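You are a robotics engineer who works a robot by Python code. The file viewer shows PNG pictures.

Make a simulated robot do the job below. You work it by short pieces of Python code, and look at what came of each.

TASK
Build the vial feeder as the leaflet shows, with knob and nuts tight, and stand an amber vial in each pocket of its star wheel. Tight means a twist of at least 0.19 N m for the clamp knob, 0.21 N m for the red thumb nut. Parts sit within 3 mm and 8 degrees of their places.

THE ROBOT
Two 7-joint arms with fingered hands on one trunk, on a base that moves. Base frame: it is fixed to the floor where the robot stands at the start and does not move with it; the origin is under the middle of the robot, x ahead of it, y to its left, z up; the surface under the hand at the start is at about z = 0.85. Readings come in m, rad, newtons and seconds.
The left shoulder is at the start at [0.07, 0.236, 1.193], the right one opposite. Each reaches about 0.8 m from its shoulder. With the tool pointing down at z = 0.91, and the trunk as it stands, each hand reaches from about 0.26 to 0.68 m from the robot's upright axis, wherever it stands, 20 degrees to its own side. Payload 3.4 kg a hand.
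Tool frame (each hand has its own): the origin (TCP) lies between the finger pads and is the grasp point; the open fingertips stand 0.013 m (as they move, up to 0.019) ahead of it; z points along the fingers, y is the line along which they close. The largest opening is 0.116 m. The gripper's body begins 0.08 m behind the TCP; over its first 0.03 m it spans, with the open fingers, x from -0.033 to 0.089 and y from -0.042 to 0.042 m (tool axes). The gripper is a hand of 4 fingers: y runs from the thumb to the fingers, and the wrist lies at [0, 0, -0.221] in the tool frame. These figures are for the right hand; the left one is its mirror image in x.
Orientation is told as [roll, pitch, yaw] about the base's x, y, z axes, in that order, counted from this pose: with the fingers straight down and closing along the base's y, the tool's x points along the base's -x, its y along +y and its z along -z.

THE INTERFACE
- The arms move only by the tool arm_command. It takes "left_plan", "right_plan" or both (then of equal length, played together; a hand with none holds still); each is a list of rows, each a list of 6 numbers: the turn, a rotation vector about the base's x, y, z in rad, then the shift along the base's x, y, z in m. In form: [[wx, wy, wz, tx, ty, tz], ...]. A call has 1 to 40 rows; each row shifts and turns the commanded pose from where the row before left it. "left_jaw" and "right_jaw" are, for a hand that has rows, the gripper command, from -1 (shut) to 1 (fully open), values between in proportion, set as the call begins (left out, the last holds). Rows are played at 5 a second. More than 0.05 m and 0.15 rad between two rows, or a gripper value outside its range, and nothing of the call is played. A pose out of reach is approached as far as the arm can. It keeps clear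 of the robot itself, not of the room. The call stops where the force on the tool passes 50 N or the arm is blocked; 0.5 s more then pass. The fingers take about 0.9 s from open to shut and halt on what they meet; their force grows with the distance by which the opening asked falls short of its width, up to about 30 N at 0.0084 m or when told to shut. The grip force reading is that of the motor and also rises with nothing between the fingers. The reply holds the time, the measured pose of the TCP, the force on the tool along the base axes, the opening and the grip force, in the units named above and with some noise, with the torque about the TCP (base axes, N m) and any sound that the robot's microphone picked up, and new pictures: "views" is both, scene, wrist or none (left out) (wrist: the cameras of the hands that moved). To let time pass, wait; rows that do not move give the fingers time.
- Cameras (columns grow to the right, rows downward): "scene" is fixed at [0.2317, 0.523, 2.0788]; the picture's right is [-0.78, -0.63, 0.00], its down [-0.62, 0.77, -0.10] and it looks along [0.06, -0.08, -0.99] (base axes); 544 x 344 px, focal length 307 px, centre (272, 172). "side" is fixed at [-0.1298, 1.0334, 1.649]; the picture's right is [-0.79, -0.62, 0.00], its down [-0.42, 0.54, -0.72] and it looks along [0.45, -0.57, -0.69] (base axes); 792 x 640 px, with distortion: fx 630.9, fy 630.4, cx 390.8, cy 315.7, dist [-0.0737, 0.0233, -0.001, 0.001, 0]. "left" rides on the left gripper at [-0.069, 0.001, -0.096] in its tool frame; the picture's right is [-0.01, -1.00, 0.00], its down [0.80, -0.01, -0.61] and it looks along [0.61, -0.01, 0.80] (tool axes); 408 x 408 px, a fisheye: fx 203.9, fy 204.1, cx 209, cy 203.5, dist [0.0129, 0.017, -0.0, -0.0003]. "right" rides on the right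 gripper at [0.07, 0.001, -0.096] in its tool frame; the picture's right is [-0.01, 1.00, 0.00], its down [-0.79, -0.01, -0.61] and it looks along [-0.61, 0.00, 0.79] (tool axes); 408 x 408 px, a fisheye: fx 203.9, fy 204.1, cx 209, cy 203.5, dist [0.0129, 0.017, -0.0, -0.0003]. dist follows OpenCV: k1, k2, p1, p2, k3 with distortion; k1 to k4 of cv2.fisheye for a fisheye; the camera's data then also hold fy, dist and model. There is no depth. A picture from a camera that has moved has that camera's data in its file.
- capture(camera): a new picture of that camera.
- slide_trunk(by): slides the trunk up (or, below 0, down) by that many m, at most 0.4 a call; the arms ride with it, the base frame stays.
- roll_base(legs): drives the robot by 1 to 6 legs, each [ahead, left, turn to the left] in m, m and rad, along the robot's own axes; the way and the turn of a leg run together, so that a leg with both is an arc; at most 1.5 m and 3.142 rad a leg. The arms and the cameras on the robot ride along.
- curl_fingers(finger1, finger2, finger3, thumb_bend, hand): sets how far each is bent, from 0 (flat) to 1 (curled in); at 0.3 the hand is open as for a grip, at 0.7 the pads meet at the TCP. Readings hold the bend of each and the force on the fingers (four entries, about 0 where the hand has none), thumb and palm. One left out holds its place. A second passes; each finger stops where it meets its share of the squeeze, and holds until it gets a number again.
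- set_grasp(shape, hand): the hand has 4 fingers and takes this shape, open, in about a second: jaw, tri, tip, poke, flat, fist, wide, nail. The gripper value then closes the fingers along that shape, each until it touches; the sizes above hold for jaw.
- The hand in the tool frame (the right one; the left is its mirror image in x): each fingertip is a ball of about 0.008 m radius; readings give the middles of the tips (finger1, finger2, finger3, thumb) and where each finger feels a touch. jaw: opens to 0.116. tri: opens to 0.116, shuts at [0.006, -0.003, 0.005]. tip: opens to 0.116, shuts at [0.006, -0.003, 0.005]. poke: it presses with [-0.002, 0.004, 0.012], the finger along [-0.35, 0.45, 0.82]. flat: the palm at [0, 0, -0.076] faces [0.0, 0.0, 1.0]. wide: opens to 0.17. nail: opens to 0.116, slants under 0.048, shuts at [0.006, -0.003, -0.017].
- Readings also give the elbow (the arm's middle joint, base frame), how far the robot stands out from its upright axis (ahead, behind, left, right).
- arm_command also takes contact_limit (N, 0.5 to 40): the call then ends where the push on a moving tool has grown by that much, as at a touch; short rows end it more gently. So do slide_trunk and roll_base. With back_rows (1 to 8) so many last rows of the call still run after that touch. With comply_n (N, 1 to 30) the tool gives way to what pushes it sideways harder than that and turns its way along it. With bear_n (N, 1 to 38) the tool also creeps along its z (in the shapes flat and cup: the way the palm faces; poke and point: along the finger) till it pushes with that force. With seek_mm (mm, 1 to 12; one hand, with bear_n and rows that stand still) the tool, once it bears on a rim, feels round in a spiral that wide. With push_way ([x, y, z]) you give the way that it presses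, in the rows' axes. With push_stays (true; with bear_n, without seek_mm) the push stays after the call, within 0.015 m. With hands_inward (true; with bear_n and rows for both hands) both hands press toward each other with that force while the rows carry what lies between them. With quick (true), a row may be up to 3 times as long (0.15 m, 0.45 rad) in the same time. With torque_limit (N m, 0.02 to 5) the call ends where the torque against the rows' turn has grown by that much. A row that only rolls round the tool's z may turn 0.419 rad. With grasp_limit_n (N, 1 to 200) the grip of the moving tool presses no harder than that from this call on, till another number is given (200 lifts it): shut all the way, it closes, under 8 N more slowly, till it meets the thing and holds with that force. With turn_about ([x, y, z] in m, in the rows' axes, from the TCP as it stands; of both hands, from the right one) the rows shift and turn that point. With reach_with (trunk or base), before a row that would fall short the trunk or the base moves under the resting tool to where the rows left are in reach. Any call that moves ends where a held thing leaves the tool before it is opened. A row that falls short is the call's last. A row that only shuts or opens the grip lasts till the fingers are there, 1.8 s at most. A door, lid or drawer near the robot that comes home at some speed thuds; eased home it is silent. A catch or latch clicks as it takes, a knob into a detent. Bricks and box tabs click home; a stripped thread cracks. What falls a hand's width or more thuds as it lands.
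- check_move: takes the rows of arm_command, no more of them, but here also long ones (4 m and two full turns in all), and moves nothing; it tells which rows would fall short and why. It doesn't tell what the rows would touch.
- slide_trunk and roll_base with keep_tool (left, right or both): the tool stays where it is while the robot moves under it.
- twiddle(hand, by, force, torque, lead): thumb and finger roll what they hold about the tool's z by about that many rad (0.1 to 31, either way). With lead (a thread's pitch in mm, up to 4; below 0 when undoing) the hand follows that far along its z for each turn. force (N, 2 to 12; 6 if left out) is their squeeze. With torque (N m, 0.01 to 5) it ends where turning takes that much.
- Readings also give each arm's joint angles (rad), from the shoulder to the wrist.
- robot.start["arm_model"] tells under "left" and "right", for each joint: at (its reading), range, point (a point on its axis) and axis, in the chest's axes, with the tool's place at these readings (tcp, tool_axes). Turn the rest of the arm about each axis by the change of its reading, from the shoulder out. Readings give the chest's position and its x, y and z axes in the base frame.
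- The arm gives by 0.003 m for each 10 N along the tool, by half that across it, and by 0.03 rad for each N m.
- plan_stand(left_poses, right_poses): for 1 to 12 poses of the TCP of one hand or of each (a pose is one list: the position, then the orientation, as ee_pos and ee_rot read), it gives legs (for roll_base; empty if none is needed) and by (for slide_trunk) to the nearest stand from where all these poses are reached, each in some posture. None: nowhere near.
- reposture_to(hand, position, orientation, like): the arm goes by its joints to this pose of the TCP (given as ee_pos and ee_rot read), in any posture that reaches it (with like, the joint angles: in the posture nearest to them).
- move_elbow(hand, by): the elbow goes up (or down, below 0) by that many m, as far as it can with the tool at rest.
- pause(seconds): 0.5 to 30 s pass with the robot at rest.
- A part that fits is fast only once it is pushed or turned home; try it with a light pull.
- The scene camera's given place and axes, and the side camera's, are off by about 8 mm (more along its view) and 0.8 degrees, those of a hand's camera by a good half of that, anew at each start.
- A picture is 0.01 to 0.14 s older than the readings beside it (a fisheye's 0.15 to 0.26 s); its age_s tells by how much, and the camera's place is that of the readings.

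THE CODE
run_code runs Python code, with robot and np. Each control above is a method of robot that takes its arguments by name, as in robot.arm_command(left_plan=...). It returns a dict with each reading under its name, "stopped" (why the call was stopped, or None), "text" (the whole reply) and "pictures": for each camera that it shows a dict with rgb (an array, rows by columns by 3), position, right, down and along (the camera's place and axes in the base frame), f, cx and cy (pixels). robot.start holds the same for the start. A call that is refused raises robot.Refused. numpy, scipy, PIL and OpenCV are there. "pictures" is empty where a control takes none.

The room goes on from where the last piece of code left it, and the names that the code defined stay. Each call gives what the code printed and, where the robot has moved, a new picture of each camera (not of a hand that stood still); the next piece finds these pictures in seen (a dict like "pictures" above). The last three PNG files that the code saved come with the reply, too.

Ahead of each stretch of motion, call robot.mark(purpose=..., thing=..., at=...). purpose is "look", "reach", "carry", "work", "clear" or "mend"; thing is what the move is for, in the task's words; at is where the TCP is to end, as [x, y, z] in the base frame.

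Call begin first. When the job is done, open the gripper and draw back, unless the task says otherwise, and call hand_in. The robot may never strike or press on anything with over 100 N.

Request:
begin()

```text
The code runs in /workdir/runs/start0.
clock: 0.0
left_ee_pos: [0.2841, 0.38, 1.2252]
left_ee_rot: [0.001, 0.003, 0.001]
left_ft_force: [0.4, -0.1, -0.3]
left_ft_torque: [0.02, -0.02, -0.02]
left_finger_gap: 0.1158
left_grip_force: 0.0
left_shape: jaw
left_bend: [0.3, 0.3, 0.3, 0.3]
left_finger forces: [0.0, 0.1, 0.0, 0.1, 0.1, 0.0]
left_fingertips: [[-0.019, 0.0661, 0.0049], [0.0188, 0.0667, 0.0044], [0.0191, -0.0656, 0.005], [-0.0186, -0.0659, 0.0046]]
left_joint angles: [0.571, 2.046, 0.073, 2.005, -0.869, 1.957, -1.121]
left_elbow: [0.0265, 0.4777, 1.317]
right_ee_pos: [0.4733, 0.0352, 1.2249]
right_ee_rot: [-0.002, 0.001, 0.0]
right_ft_force: [-0.4, 0.0, 0.1]
right_ft_torque: [-0.02, 0.0, 0.01]
right_finger_gap: 0.1158
right_grip_force: 0.0
right_shape: jaw
right_bend: [0.3, 0.3, 0.3, 0.3]
right_finger forces: [0.1, 0.0, 0.0, 0.0, 0.1, 0.0]
right_fingertips: [[0.0194, 0.0665, 0.0046], [-0.019, 0.066, 0.0053], [-0.0189, -0.0663, 0.0056], [0.0196, -0.066, 0.0044]]
right_joint angles: [1.997, -0.063, -1.304, 0.895, 1.777, -2.011, -0.51]
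right_elbow: [0.314, -0.1927, 1.3131]
trunk travel left (down, up): [-0.7, 0.24]
robot x, y, heading: [-0.0007, -0.0001, -0.001]
stands out: [0.522, 0.263, 0.555, 0.29]
chest position: [0.0016, 0.0024, 1.1932]
chest axes: [[1.0, 0.0, -0.002], [0.0, 1.0, -0.0016], [0.002, 0.0016, 1.0]]
at 0 s; pictures: scene, right, left, side
```

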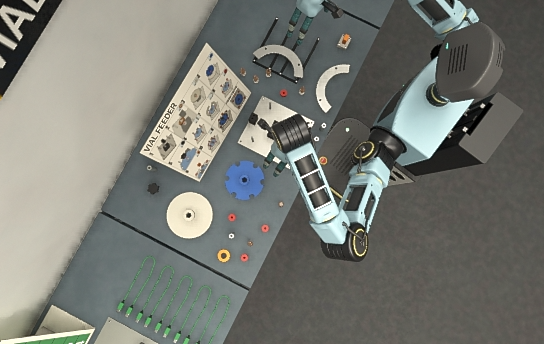

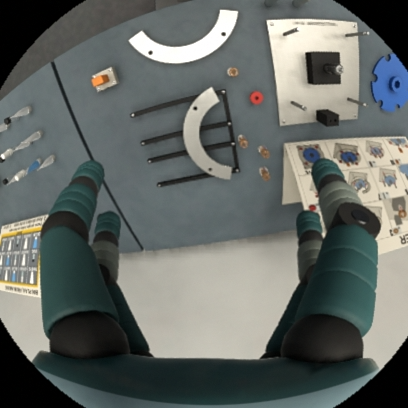

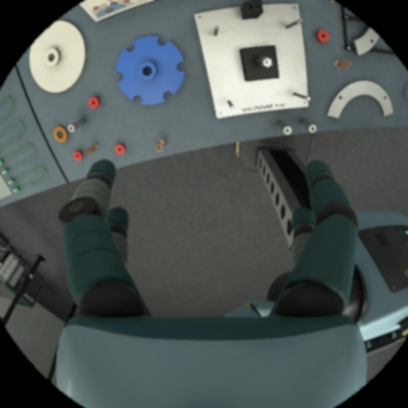

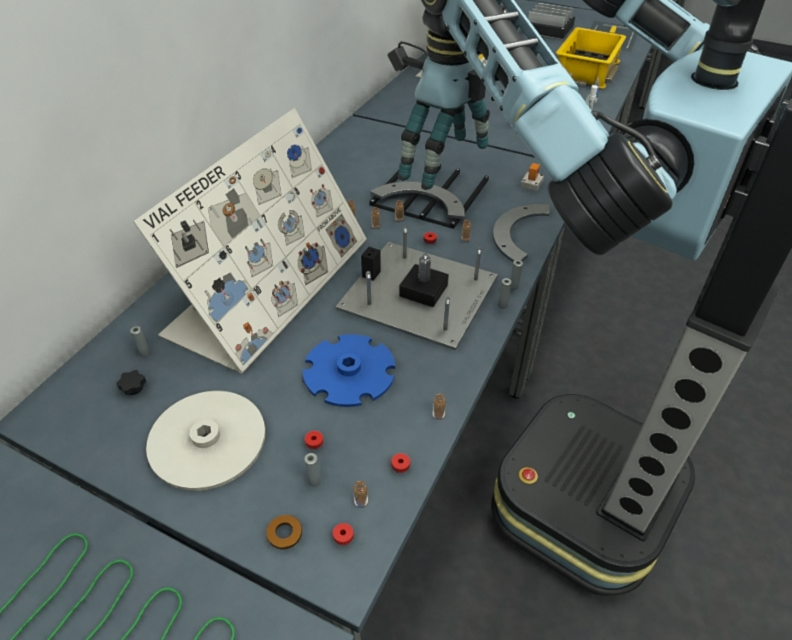

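```python
import numpy as np, cv2, os
from PIL import Image
print(robot.start.keys())
P=robot.start['pictures']
for k,v in P.items():
    print(k,{a:(b if a!='rgb' else b.shape) for a,b in v.items()})
def save(img,name,box=None,s=1,interp=cv2.INTER_CUBIC):
    if box is not None:
        x0,y0,x1,y1=box; img=img[y0:y1,x0:x1]
    img=cv2.resize(np.ascontiguousarray(img),None,fx=s,fy=s,interpolation=interp)
    Image.fromarray(np.clip(img,0,255).astype(np.uint8)).save(name)
save(P['side']['rgb'],'a.png',(130,100,380,380),5)
print(robot.start['arm_model'])
print(robot.start['text'])
print([m for m in dir(robot) if not m.startswith('_')])
```

```text
dict_keys(['stopped', 'text', 'clock', 'left_ee_pos', 'left_ee_rot', 'left_ft_force', 'left_ft_torque', 'left_finger_gap', 'left_grip_force', 'left_shape', 'left_bend', 'left_finger forces', 'left_fingertips', 'left_joint angles', 'left_elbow', 'right_ee_pos', 'right_ee_rot', 'right_ft_force', 'right_ft_torque', 'right_finger_gap', 'right_grip_force', 'right_shape', 'right_bend', 'right_finger forces', 'right_fingertips', 'right_joint angles', 'right_elbow', 'trunk travel left (down, up)', 'robot x, y, heading', 'stands out', 'chest position', 'chest axes', 'pictures', 'arm_model'])
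scene {'position': array([0.2317, 0.523 , 2.0788]), 'right': array([-0.7786, -0.6275,  0.    ]), 'down': array([-0.6241,  0.7745, -0.1031]), 'along': array([ 0.0647, -0.0803, -0.9947]), 'f': 307.1, 'cx': 272.0, 'cy': 172.0, 'age_s': 0.105, 'rgb': (344, 544, 3)}
right {'position': array([0.4047, 0.0375, 1.3207]), 'right': array([ 1.e-02,  1.e+00, -7.e-04]), 'down': array([ 0.7958, -0.0076,  0.6054]), 'along': array([ 0.6054, -0.0065, -0.7958]), 'f': 203.9, 'cx': 209.0, 'cy': 203.5, 'fy': 204.1, 'dist': array([ 0.0129,  0.017 , -0.    , -0.0003]), 'model': 'fisheye', 'age_s': 0.214, 'rgb': (408, 408, 3)}
left {'position': array([0.3537, 0.3816, 1.3211]), 'right': array([ 9.4e-03, -1.0e+00, -2.0e-04]), 'down': array([-0.7935, -0.0076,  0.6084]), 'along': array([-0.6084, -0.0057, -0.7937]), 'f': 203.9, 'cx': 209.0, 'cy': 203.5, 'fy': 204.1, 'dist': array([ 0.0129,  0.017 , -0.    , -0.0003]), 'model': 'fisheye', 'age_s': 0.228, 'rgb': (408, 408, 3)}
side {'position': array([-0.1298,  1.0334,  1.649 ]), 'right': array([-0.7872, -0.6167,  0.    ]), 'down': array([-0.4249,  0.5423, -0.7248]), 'along': array([ 0.447 , -0.5705, -0.6889]), 'f': 630.9, 'cx': 390.8, 'cy': 315.7, 'fy': 630.4, 'dist': array([-0.0737,  0.0233, -0.001 ,  0.001 ,  0.    ]), 'model': 'radial', 'age_s': 0.08, 'rgb': (640, 792, 3)}
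{'left': {'at': [0.57142, 2.04518, 0.07278, 2.00469, -0.8697, 1.95686, -1.1198], 'range': [[-1.15192, 2.96706], [-0.40143, 2.56563], [-2.56563, 2.56563], [0.03491, 2.51327], [-2.86234, 2.86234], [-2.00713, 2.00713], [-3.00197, 3.00197]], 'point': [[0.0676, 0.1672, 0.0005], [0.0676, 0.2341, 0.0006], [0.0472, 0.3071, 0.0322], [0.0228, 0.4763, 0.123], [0.1069, 0.4597, 0.177], [0.2787, 0.3761, 0.255], [0.2789, 0.3763, 0.2]], 'axis': [[0.0, -1.0, -0.0016], [0.84, -0.0009, 0.5425], [0.2479, -0.8889, -0.3852], [0.5424, 0.4568, -0.7051], [-0.8326, 0.4048, -0.3782], [0.4359, 0.9, 0.0035], [-0.0031, -0.0024, 1.0]], 'slides': [False, False, False, False, False, False, False], 'tcp': [0.2794, 0.3767, 0.0336], 'tool_axes': [[-1.0, 0.0001, -0.0031], [0.0001, 1.0, 0.0024], [0.0031, 0.0024, -1.0]]}, 'right': {'at': [1.99648, -0.06213, -1.30289, 0.895, 1.77744, -2.01044, -0.50929], 'range': [[-1.15192, 2.96706], [-0.40143, 2.56563], [-2.56563, 2.56563], [0.03491, 2.51327], [-2.86234, 2.86234], [-2.00713, 2.00713], [-3.00197, 3.00197]], 'point': [[0.0676, -0.1711, -0.0001], [0.0676, -0.238, -0.0002], [0.1421, -0.233, 0.0338], [0.3112, -0.1936, 0.1193], [0.3772, -0.1329, 0.1663], [0.468, 0.03, 0.2548], [0.4682, 0.0301, 0.1998]], 'axis': [[0.0, -1.0, -0.0016], [0.4148, 0.0015, -0.9099], [0.9082, 0.0614, 0.4141], [-0.385, -0.2656, 0.8839], [0.44, 0.7891, 0.4287], [0.873, -0.4876, 0.0016], [0.003, 0.0022, -1.0]], 'slides': [False, False, False, False, False, False, False], 'tcp': [0.4687, 0.0304, 0.0334], 'tool_axes': [[-1.0, 0.0, -0.003], [0.0, 1.0, 0.0022], [0.003, 0.0022, -1.0]]}}
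clock: 0.0
left_ee_pos: [0.2841, 0.38, 1.2252]
left_ee_rot: [0.001, 0.003, 0.001]
left_ft_force: [0.4, -0.1, -0.3]
left_ft_torque: [0.02, -0.02, -0.02]
left_finger_gap: 0.1158
left_grip_force: 0.0
left_shape: jaw
left_bend: [0.3, 0.3, 0.3, 0.3]
left_finger forces: [0.0, 0.1, 0.0, 0.1, 0.1, 0.0]
left_fingertips: [[-0.019, 0.0661, 0.0049], [0.0188, 0.0667, 0.0044], [0.0191, -0.0656, 0.005], [-0.0186, -0.0659, 0.0046]]
left_joint angles: [0.571, 2.046, 0.073, 2.005, -0.869, 1.957, -1.121]
left_elbow: [0.0265, 0.4777, 1.317]
right_ee_pos: [0.4733, 0.0352, 1.2249]
right_ee_rot: [-0.002, 0.001, 0.0]
right_ft_force: [-0.4, 0.0, 0.1]
right_ft_torque: [-0.02, 0.0, 0.01]
right_finger_gap: 0.1158
right_grip_force: 0.0
right_shape: jaw
right_bend: [0.3, 0.3, 0.3, 0.3]
right_finger forces: [0.1, 0.0, 0.0, 0.0, 0.1, 0.0]
right_fingertips: [[0.0194, 0.0665, 0.0046], [-0.019, 0.066, 0.0053], [-0.0189, -0.0663, 0.0056], [0.0196, -0.066, 0.0044]]
right_joint angles: [1.997, -0.063, -1.304, 0.895, 1.777, -2.011, -0.51]
right_elbow: [0.314, -0.1927, 1.3131]
trunk travel left (down, up): [-0.7, 0.24]
robot x, y, heading: [-0.0007, -0.0001, -0.001]
stands out: [0.522, 0.263, 0.555, 0.29]
chest position: [0.0016, 0.0024, 1.1932]
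chest axes: [[1.0, 0.0, -0.002], [0.0, 1.0, -0.0016], [0.002, 0.0016, 1.0]]
['Refused', 'start']
at 0 s; pictures: a.png
```

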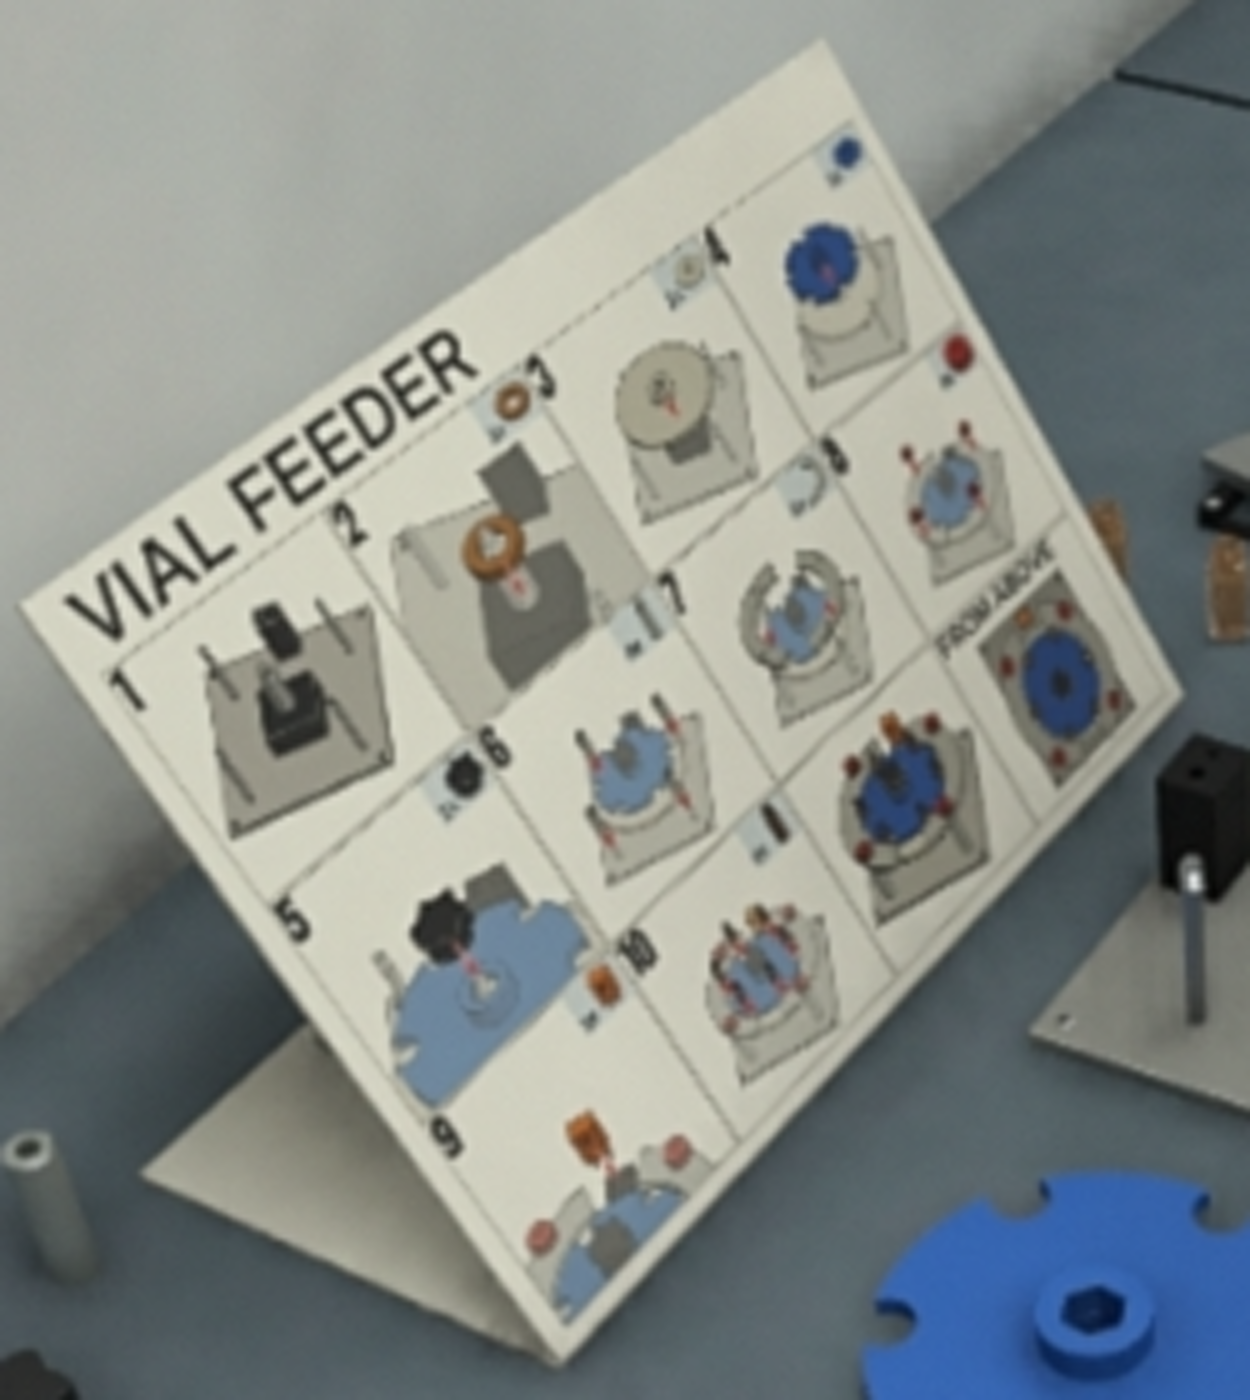

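```python
def cap(cam,n=6):
    ims=[];
    for i in range(n):
        r=robot.capture(camera=cam)
        p=r['pictures'][cam]
        ims.append(p['rgb'].astype(np.float32))
    p=dict(p); p['rgb']=np.mean(ims,0)
    return p
S0={c:cap(c,8) for c in ['scene','side','left','right']}
import pickle; pickle.dump(S0,open('S0.pkl','wb'))
save(S0['side']['rgb'],'a.png',(320,140,580,380),5)
save(S0['side']['rgb'],'b.png',(100,300,470,570),4)
save(S0['scene']['rgb'],'c.png',(130,0,380,280),5)
```

```text
at 0 s; pictures: a.png, b.png, c.png
```

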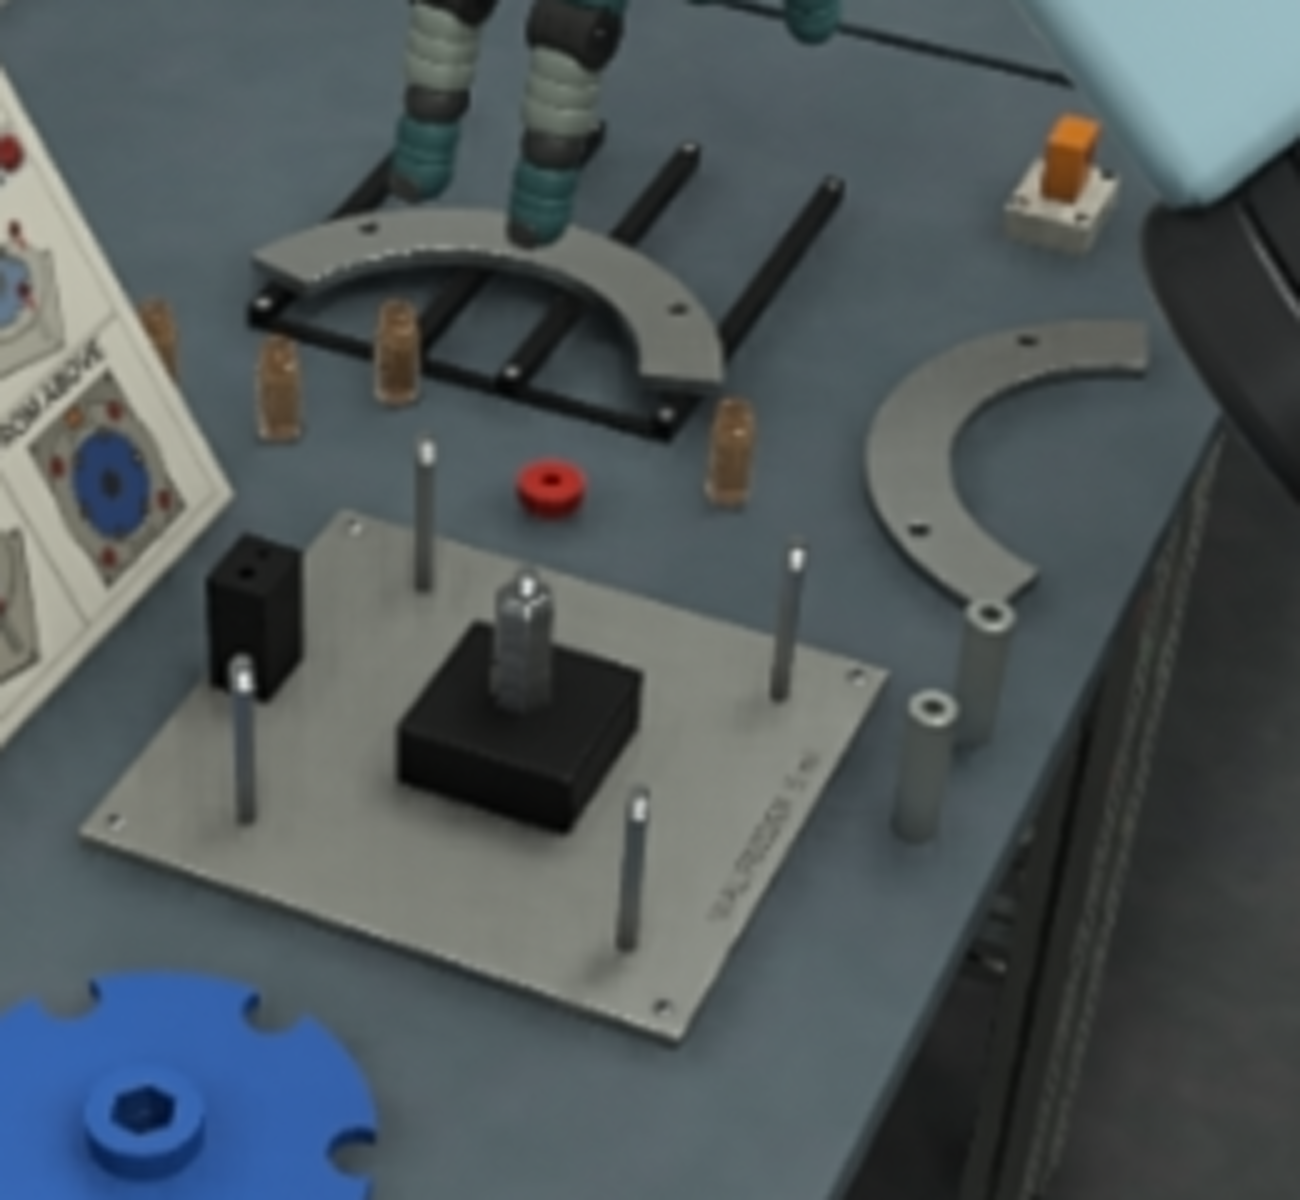

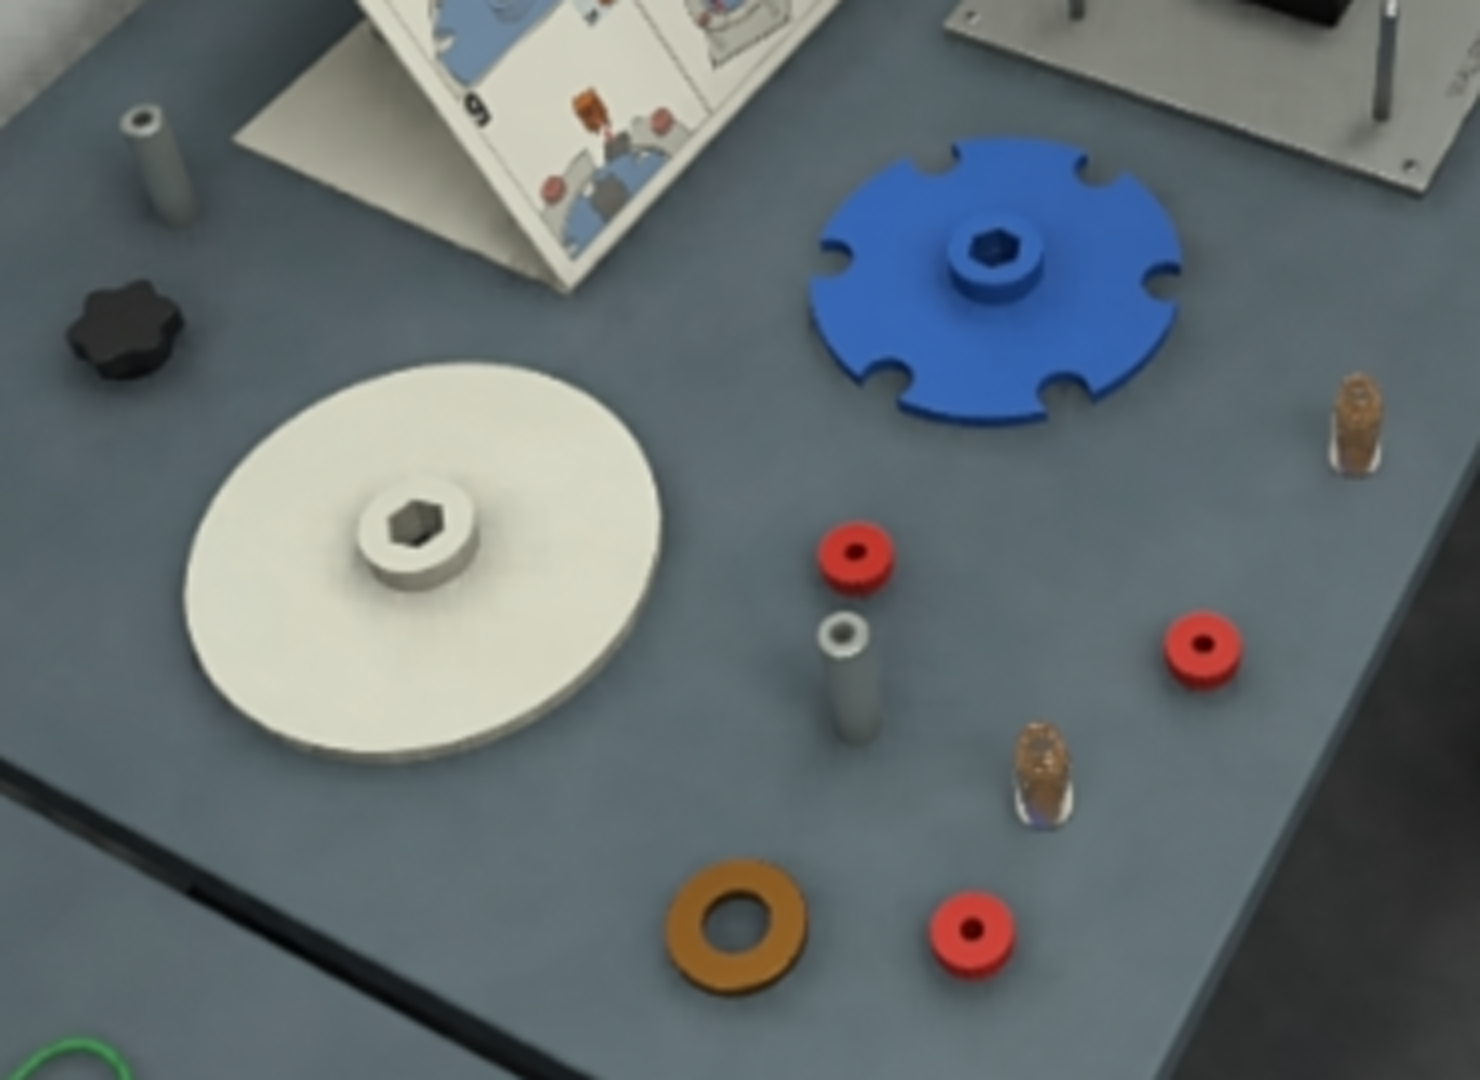

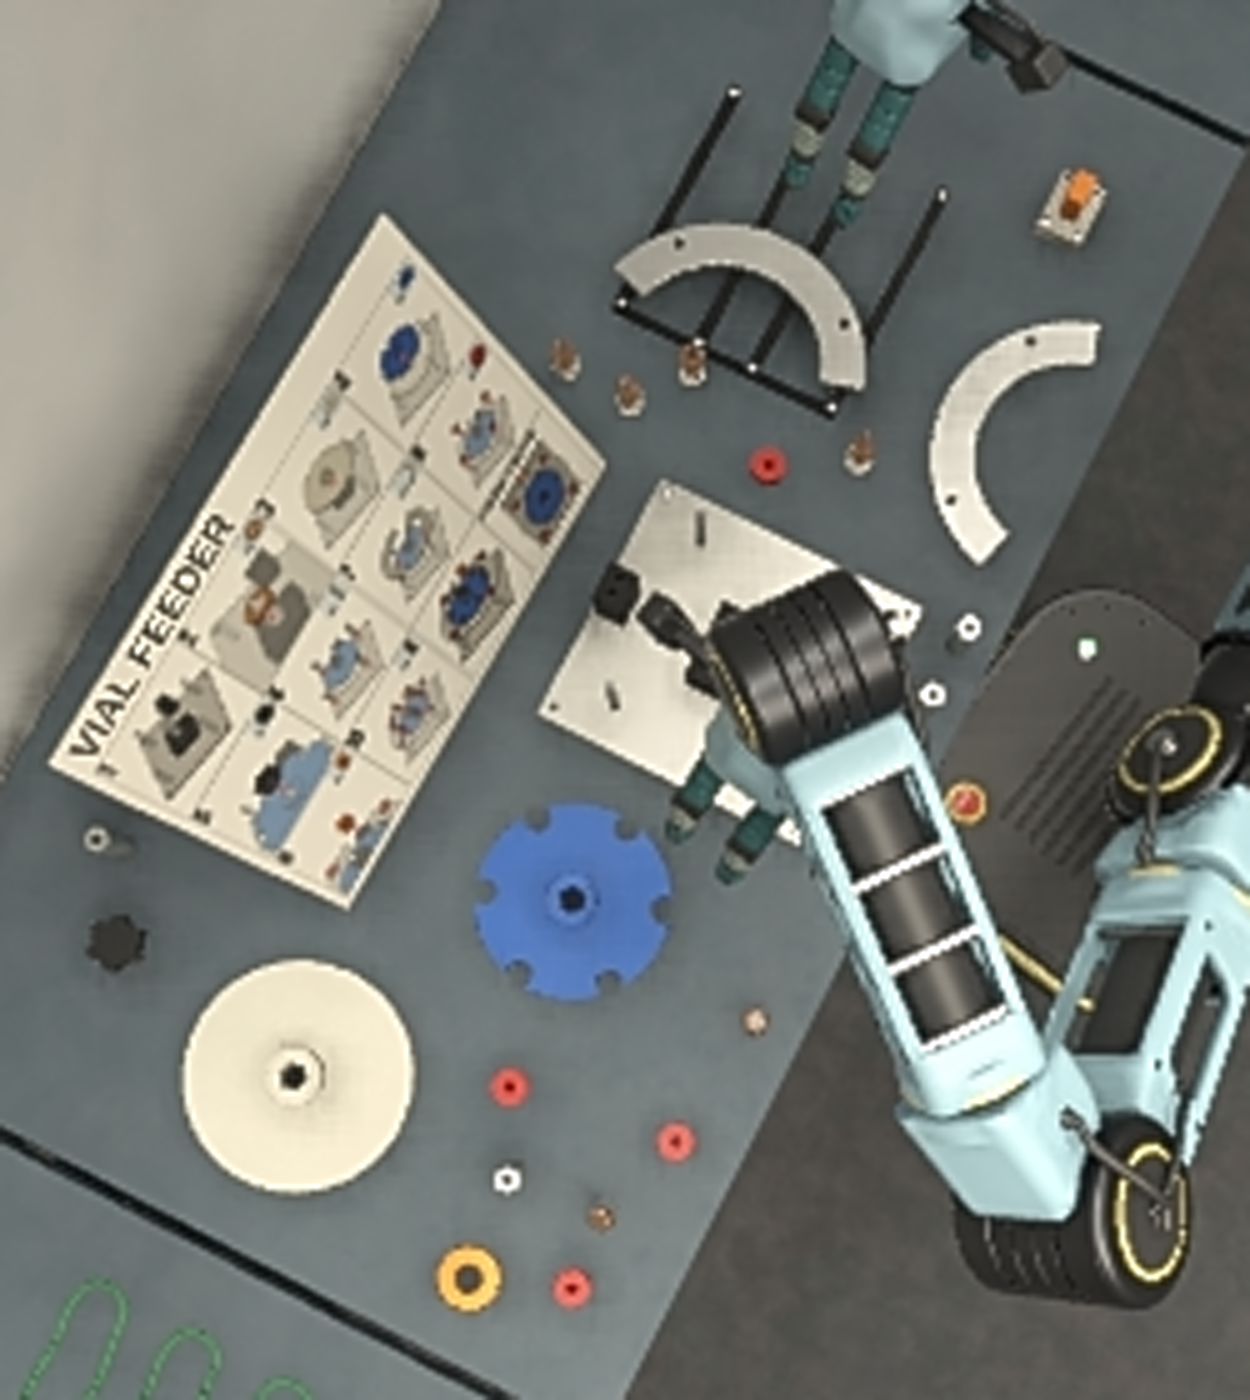

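```python
save(S0['right']['rgb'],'a.png',(70,0,408,260),4)
save(S0['left']['rgb'],'b.png',(10,0,408,200),4)
# rectify leaflet
src=np.float32([[130+20/5,100+605/5],[130+825/5,100+35/5],[130+1185/5,100+692/5],[130+560/5,100+1368/5]])
dst=np.float32([[0,0],[1600,0],[1600,1100],[0,1100]])
H=cv2.getPerspectiveTransform(src,dst)
w=cv2.warpPerspective(S0['side']['rgb'],H,(1600,1100),flags=cv2.INTER_CUBIC)
save(w,'c.png')
```

```text
at 0 s; pictures: a.png, b.png, c.png
```

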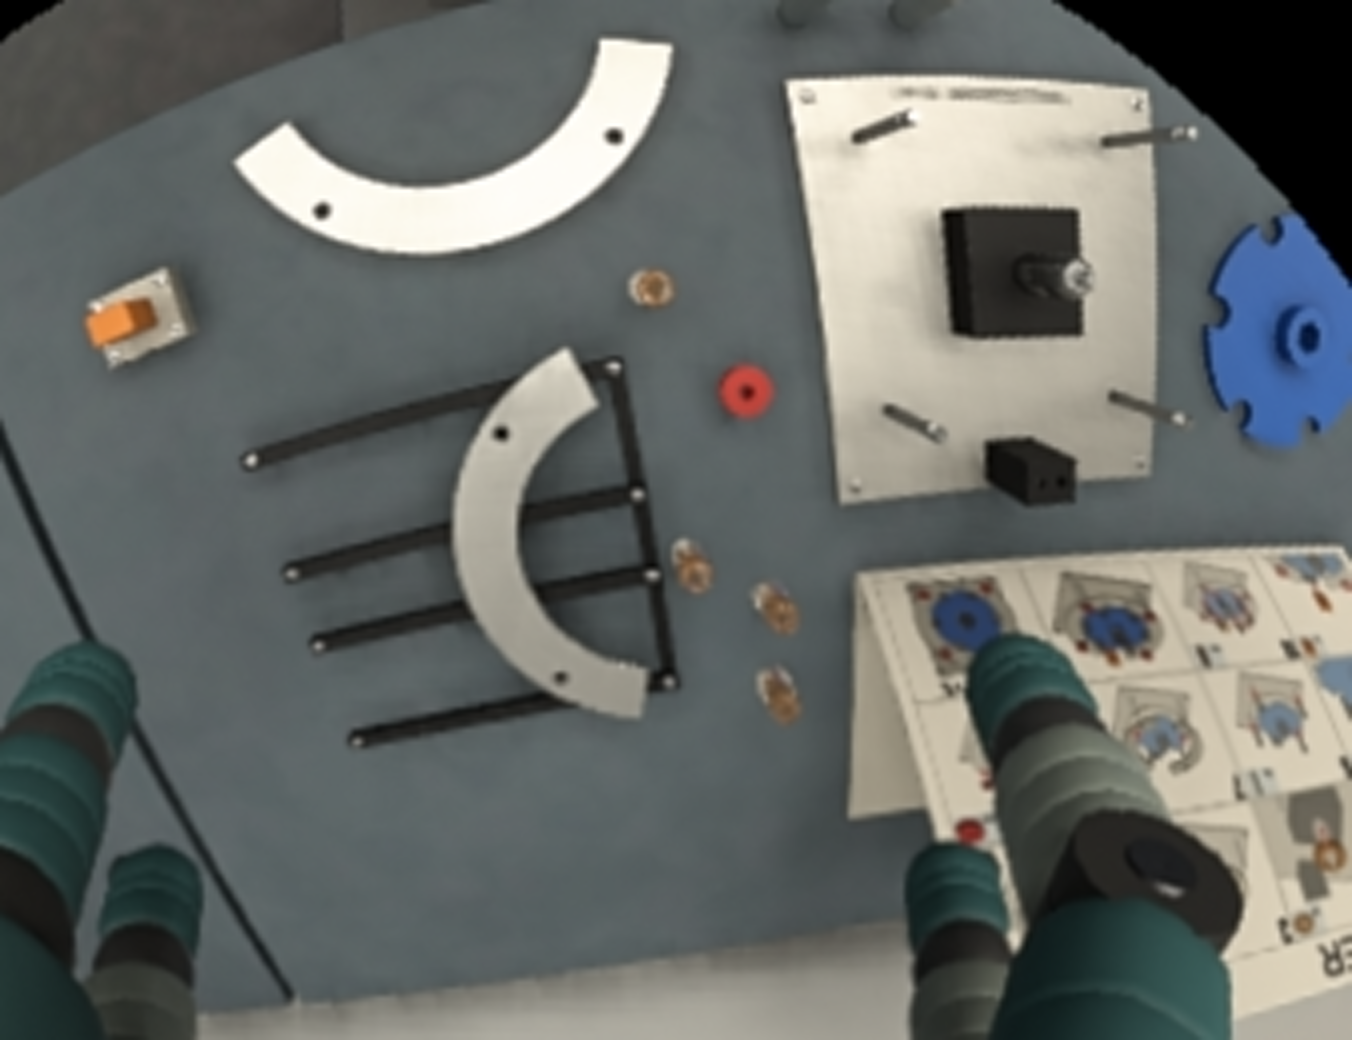

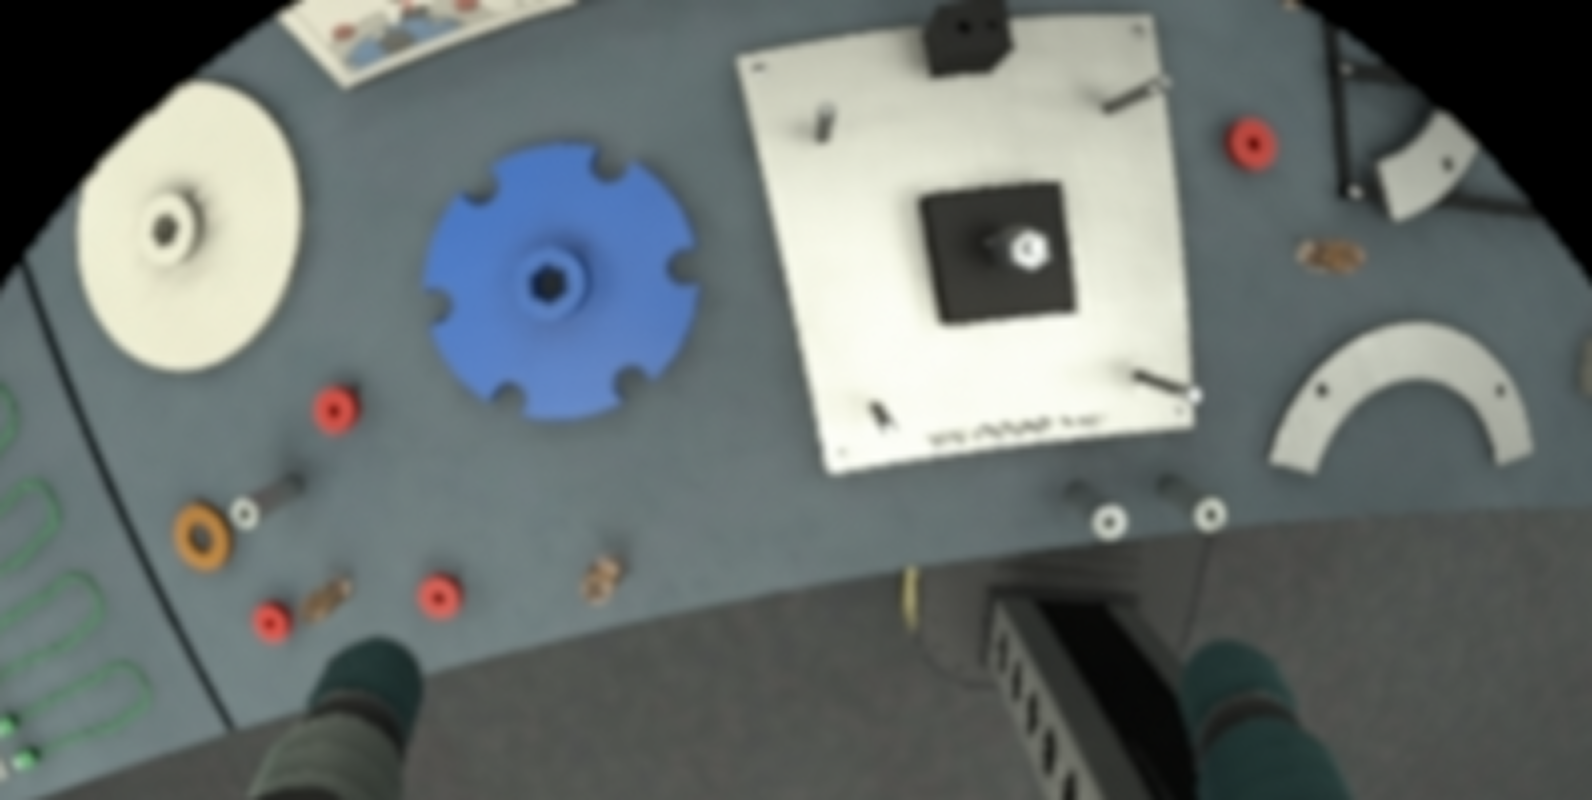

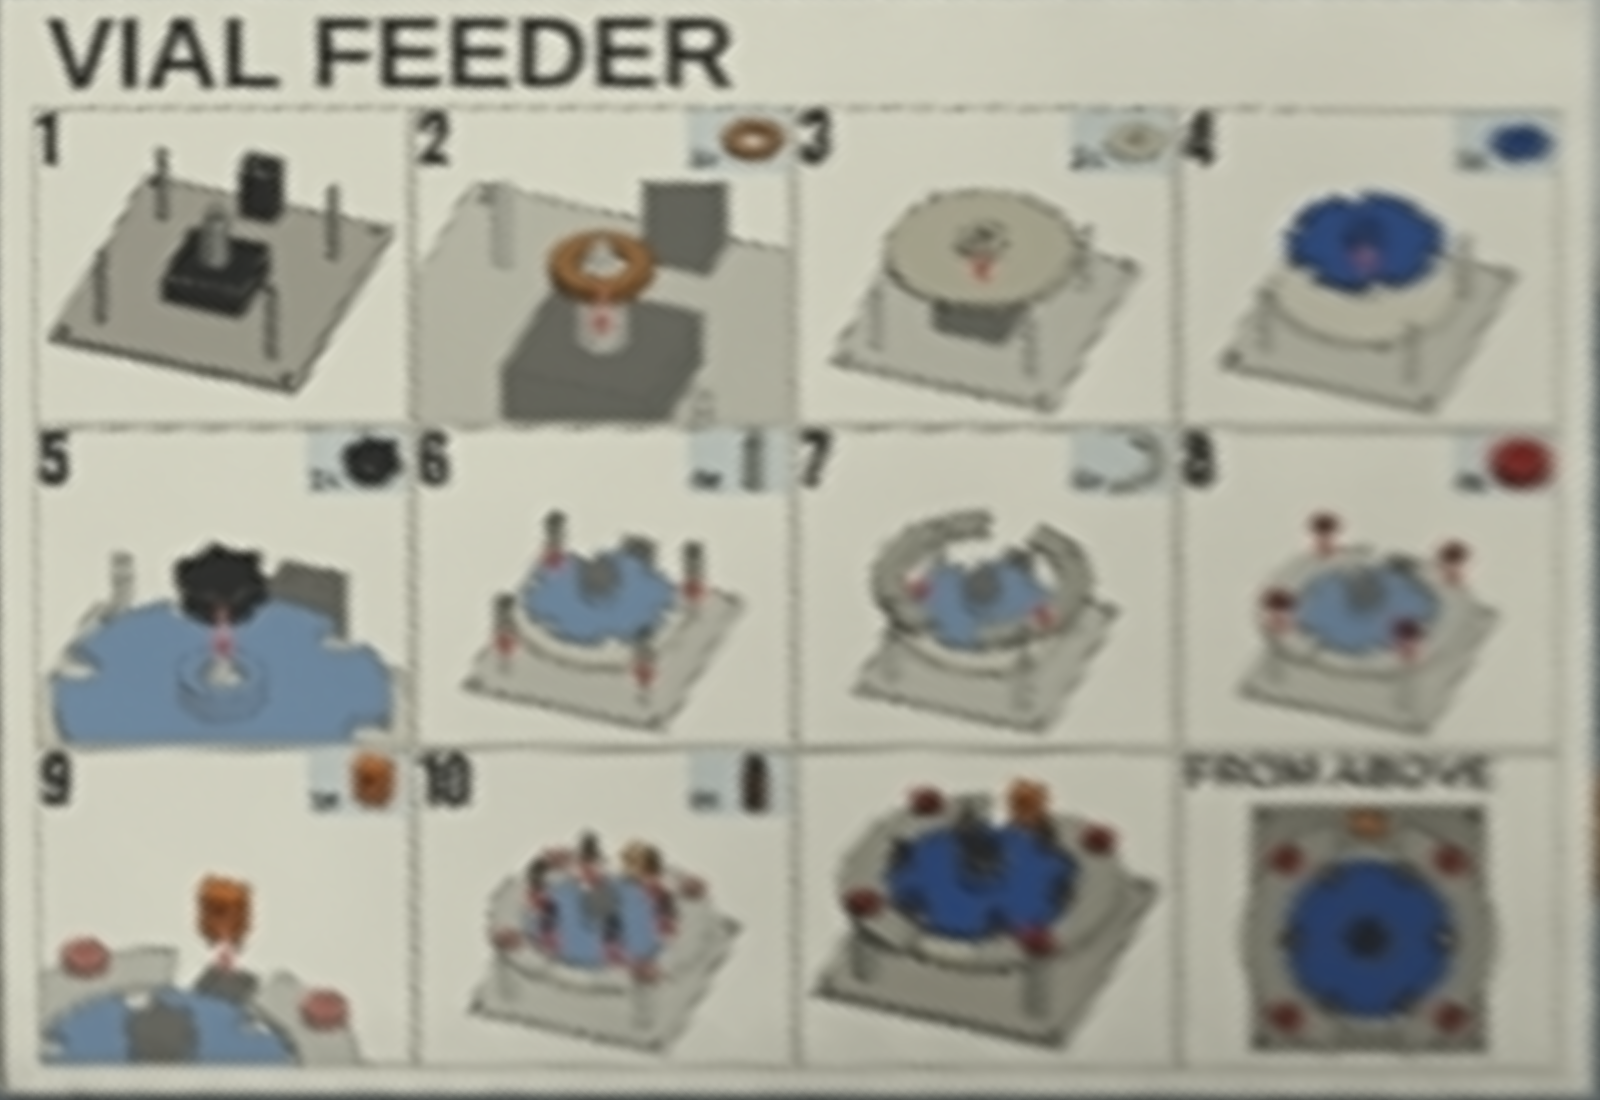

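```python
lib = r'''
import numpy as np, cv2, pickle
from PIL import Image
from scipy.spatial.transform import Rotation as Rot
from scipy.optimize import least_squares
np.set_printoptions(precision=4,suppress=True,linewidth=160)
def camR(p):
    M=np.array([p['right'],p['down'],p['along']],float).T
    u,s,vt=np.linalg.svd(M); return u@vt
def projc(p,Xc):
    Xc=np.atleast_2d(Xc); fx=p['f']; fy=p.get('fy',fx); m=p.get('model')
    if m=='fisheye':
        r=np.hypot(Xc[:,0],Xc[:,1])+1e-12; th=np.arctan2(r,Xc[:,2]); k=p['dist']
        td=th*(1+k[0]*th**2+k[1]*th**4+k[2]*th**6+k[3]*th**8)
        x=td*Xc[:,0]/r; y=td*Xc[:,1]/r
    else:
        x=Xc[:,0]/Xc[:,2]; y=Xc[:,1]/Xc[:,2]
        if m=='radial':
            k1,k2,p1,p2,k3=p['dist']; r2=x*x+y*y; c=1+k1*r2+k2*r2**2+k3*r2**3
            x,y=x*c+2*p1*x*y+p2*(r2+2*x*x), y*c+p1*(r2+2*y*y)+2*p2*x*y
    return np.stack([fx*x+p['cx'],fy*y+p['cy']],1)
def rayc(p,uv):
    uv=np.atleast_2d(np.array(uv,float)); fx=p['f']; fy=p.get('fy',fx); m=p.get('model')
    x=(uv[:,0]-p['cx'])/fx; y=(uv[:,1]-p['cy'])/fy
    if m=='fisheye':
        td=np.hypot(x,y)+1e-12; th=td.copy(); k=p['dist']
        for i in range(15): th=td/(1+k[0]*th**2+k[1]*th**4+k[2]*th**6+k[3]*th**8)
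        d=np.stack([np.sin(th)*x/td,np.sin(th)*y/td,np.cos(th)],1)
    else:
        if m=='radial':
            k1,k2,p1,p2,k3=p['dist']; x0,y0=x.copy(),y.copy()
            for i in range(15):
                r2=x*x+y*y; c=1+k1*r2+k2*r2**2+k3*r2**3
                x,y=(x0-2*p1*x*y-p2*(r2+2*x*x))/c,(y0-p1*(r2+2*y*y)-2*p2*x*y)/c
        d=np.stack([x,y,np.ones_like(x)],1); d/=np.linalg.norm(d,axis=1)[:,None]
    return d
CAL={c:np.zeros(6) for c in ['scene','side','left','right']}
def pose(p,cal=None):
    if cal is None: cal=CAL[p['cam']]
    R=camR(p); return R@Rot.from_rotvec(cal[3:]).as_matrix(), np.array(p['position'])+R@cal[:3]
def proj(p,X,cal=None):
    R,t=pose(p,cal); return projc(p,(np.atleast_2d(X)-t)@R)
def ray(p,uv,cal=None):
    R,t=pose(p,cal); return t,rayc(p,uv)@R.T
def onz(p,uv,z):
    t,d=ray(p,uv); return t+d*((z-t[2])/d[:,2])[:,None]
def tri(obs):
    A=np.zeros((3,3)); b=np.zeros(3)
    for p,uv in obs:
        t,d=ray(p,uv); d=d[0]; M=np.eye(3)-np.outer(d,d); A+=M; b+=M@t
    return np.linalg.solve(A,b)
def save(img,name,box=None,s=1,interp=cv2.INTER_CUBIC):
    if box is not None:
        x0,y0,x1,y1=box; img=img[y0:y1,x0:x1]
    img=cv2.resize(np.ascontiguousarray(img),None,fx=s,fy=s,interpolation=interp)
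    Image.fromarray(np.clip(img,0,255).astype(np.uint8)).save(name)
def sample(p,X):
    sh=X.shape[:2]; uv=proj(p,X.reshape(-1,3)).reshape(sh+(2,))-0.5
    return cv2.remap(np.asarray(p['rgb'],np.float32),uv[...,0].astype(np.float32),uv[...,1].astype(np.float32),cv2.INTER_CUBIC)
def ortho(p,c,z,half,n=600):
    # top view: picture up = +x, picture left = +y
    g=(np.arange(n)+0.5-n/2)*(2*half/n)
    X=np.stack([c[0]-g[:,None]+0*g[None,:],c[1]-g[None,:]+0*g[:,None],np.full((n,n),z)],-1)
    return sample(p,X)
def o2w(px,c,half,n=600):
    px=np.atleast_2d(px); s=2*half/n
    return np.stack([c[0]-(px[:,1]-n/2)*s,c[1]-(px[:,0]-n/2)*s],1)
def w2o(X,c,half,n=600):
    X=np.atleast_2d(X); s=2*half/n
    return np.stack([n/2-(X[:,1]-c[1])/s,n/2-(X[:,0]-c[0])/s],1)
'''
open('lib.py','w').write(lib); exec(lib)
for c in S0: S0[c]['cam']=c
def Z(box,s,d): return {k:(box[0]+v[0]/s,box[1]+v[1]/s) for k,v in d.items()}
O={}
O['side']={**Z((320,140),5,dict(pFR=(345,511),pNR=(888,673),pNL=(680,1043),pFL=(80,833),
 n1=(551,481),g1a=(369,229),g1b=(678,309),g2a=(1028,341),g2b=(919,529),s1=(989,613),s2=(932,707),
 r1=(263,303),r3=(512,373),r4=(665,414),r7=(690,150),r8=(834,185),hL=(247,572),hR=(263,553),
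 bA=(424,590),bB=(780,697),bC=(626,947),bD=(246,820),tA=(426,443),tB=(796,548),tC=(638,796),tD=(242,665),sh=(527,580))),
 **Z((100,300),4,dict(s4=(142,119),knob=(125,322),disc=(416,522),wheel=(994,247),n2=(855,551),s3=(843,633),n3=(1203,644),n4=(972,930),wash=(737,921),lfL=(568,291)))}
O['scene']=Z((130,0),5,dict(pFR=(664,479),pNR=(922,607),pFL=(539,712),n1=(768,465),g1a=(679,243),g1b=(845,323),g2a=(1031,341),g2b=(951,499),s1=(968,627),s2=(932,693),
 r1=(622,302),r3=(752,367),r4=(831,407),r5=(734,93),r8=(942,195),s4=(96,838),knob=(116,942),disc=(293,1076),wheel=(571,899),n2=(510,1087),s3=(507,1179),n3=(675,1141),n4=(571,1288),wash=(468,1278),lfL=(348,910)))
O['right']=Z((70,0),4,dict(pNR=(786,80),pNL=(1150,90),pFL=(1151,476),pFR=(840,504),n1=(747,392),g1b=(501,432),g1a=(561,677),g2a=(322,210),g2b=(614,135),
 r4=(614,367),r3=(637,494),r1=(669,681),r8=(250,460),r7=(291,572),r5=(357,739),wheel=(1309,338),bB=(856,138),bC=(1104,142),bD=(1113,397),bA=(887,409),tB=(912,119),tC=(1190,133),tD=(1185,419),tA=(941,435),hR=(1043,483),hL=(1061,481),sh=(1084,279)))
O['left']=Z((10,0),4,dict(pFL=(737,57),pFR=(1152,15),pNR=(1194,427),pNL=(829,474),n1=(1253,144),n2=(334,410),n3=(439,597),n4=(270,622),wash=(201,537),s3=(244,513),s2=(1109,522),s1=(1210,514),wheel=(548,285),disc=(165,230),g2b=(1322,389),g2a=(1500,390),g1b=(1447,163),r4=(1355,191),r3=(1346,69),hL=(964,27),hR=(990,23),tB=(1194,394),tA=(1160,84),bA=(1106,108),bB=(1137,375),lfL=(345,89)))
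VIEWS=[(S0[c],O[c]) for c in O]
def BA(views,verbose=True,extra=None):
    names=sorted({k for p,o in views for k in o}); names=[k for k in names if sum(k in o for p,o in views)>=2]
    X0=np.array([tri([(p,o[k]) for p,o in views if k in o]) for k in names]); cams=['scene','side','left','right']
    def f(x):
        cal={c:x[6*i:6*i+6] for i,c in enumerate(cams)}; X=x[24:].reshape(-1,3); r=[]
        for p,o in views:
            ks=[k for k in o if k in names]
            r.append(((proj(p,X[[names.index(k) for k in ks]],cal[p['cam']])-np.array([o[k] for k in ks]))/0.35).ravel())
        for c in cams:
            sp,sr=(0.006,0.009) if c in('scene','side') else (0.003,0.005)
            r.append(cal[c][:3]/sp); r.append(cal[c][3:]/sr)
        if extra: r.append(extra(cal,dict(zip(names,X))))
        return np.concatenate(r)
    s=least_squares(f,np.concatenate([CAL[c] for c in cams]+[X0.ravel()]),loss='soft_l1',f_scale=2,x_scale=0.001)
    for i,c in enumerate(cams): CAL[c]=s.x[6*i:6*i+6]
    PT=dict(zip(names,s.x[24:].reshape(-1,3)))
    if verbose:
        for c in cams: print(c,CAL[c])
        for k in names: print(k,PT[k],[round(float(np.linalg.norm(proj(p,PT[k])[0]-o[k])),1) for p,o in views if k in o])
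    return PT
PT=BA(VIEWS)
```

```text
scene [-0.0003  0.0071 -0.003   0.001   0.0129 -0.0006]
side [ 0.0029 -0.0066  0.0024 -0.0018  0.002  -0.0024]
left [-0.0007  0.0019 -0.0038  0.006  -0.006   0.0039]
right [-0.0005 -0.0033  0.0052  0.0016 -0.0005 -0.008 ]
bA [0.4652 0.2206 0.8584] [0.3, 0.1, 0.4]
bB [0.3158 0.1886 0.8591] [0.2, 0.2, 0.3]
bC [0.2849 0.3381 0.8585] [0.1, 0.1]
bD [0.434  0.3708 0.859 ] [0.1, 0.2]
disc [0.4408 0.7555 0.8721] [0.1, 0.1, 0.2]
g1a [0.6363 0.0366 0.8713] [0.1, 0.1, 0.1]
g1b [0.4868 0.0051 0.8723] [0.2, 0.1, 0.2, 0.3]
g2a [ 0.3596 -0.0856  0.8614] [0.1, 0.1, 0.1, 0.2]
g2b [0.3275 0.0635 0.8609] [0.1, 0.1, 0.2, 0.2]
hL [0.483  0.3087 0.9133] [0.1, 0.1, 0.1]
hR [0.4856 0.2968 0.914 ] [0.3, 0.1, 0.4]
knob [0.6177 0.7639 0.8669] [0.0, 0.1]
lfL [0.4954 0.6314 0.8549] [0.2, 0.1, 0.3]
n1 [0.462  0.1365 0.8656] [0.1, 0.1, 0.1, 0.2]
n2 [0.3054 0.6577 0.8651] [0.0, 0.2, 0.0]
n3 [0.1776 0.6092 0.8653] [0.0, 0.1, 0.1]
n4 [0.17   0.7464 0.8645] [0.1, 0.1, 0.1]
pFL [0.4783 0.4138 0.8589] [0.4, 0.3, 0.5, 0.2]
pFR [0.5236 0.1985 0.8589] [0.5, 0.4, 0.4, 0.3]
pNL [0.244  0.3654 0.8587] [0.2, 0.4, 0.4]
pNR [0.29   0.1495 0.86  ] [0.3, 0.2, 0.1, 0.5]
r1 [0.6435 0.1041 0.8629] [0.1, 0.2, 0.1]
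r3 [0.5239 0.079  0.8627] [0.1, 0.2, 0.1, 0.1]
r4 [0.4523 0.065  0.8642] [0.3, 0.1, 0.2, 0.1]
r5 [ 0.6871 -0.0999  0.8602] [0.1, 0.1]
r7 [ 0.5658 -0.1246  0.8639] [0.1, 0.1]
r8 [ 0.4945 -0.1392  0.8646] [0.1, 0.4, 0.2]
s1 [0.2501 0.1559 0.9136] [0.0, 0.0, 0.0]
s2 [0.2394 0.2154 0.9131] [0.1, 0.2, 0.1]
s3 [0.2602 0.7069 0.9106] [0.0, 0.1, 0.1]
s4 [0.6687 0.7054 0.9076] [0.1, 0.1]
sh [0.3752 0.2796 0.9443] [0.0, 0.0]
tA [0.4649 0.2213 0.9317] [0.1, 0.1, 0.1]
tB [0.3167 0.189  0.9328] [0.3, 0.3, 0.5]
tC [0.2845 0.3399 0.9327] [0.1, 0.1]
tD [0.4335 0.3695 0.9326] [0.6, 0.9]
wash [0.2368 0.7913 0.8581] [0.1, 0.1, 0.1]
wheel [0.3599 0.5136 0.8734] [0.2, 0.1, 0.1, 0.3]
at 0 s; pictures: none, as the robot has not moved
```

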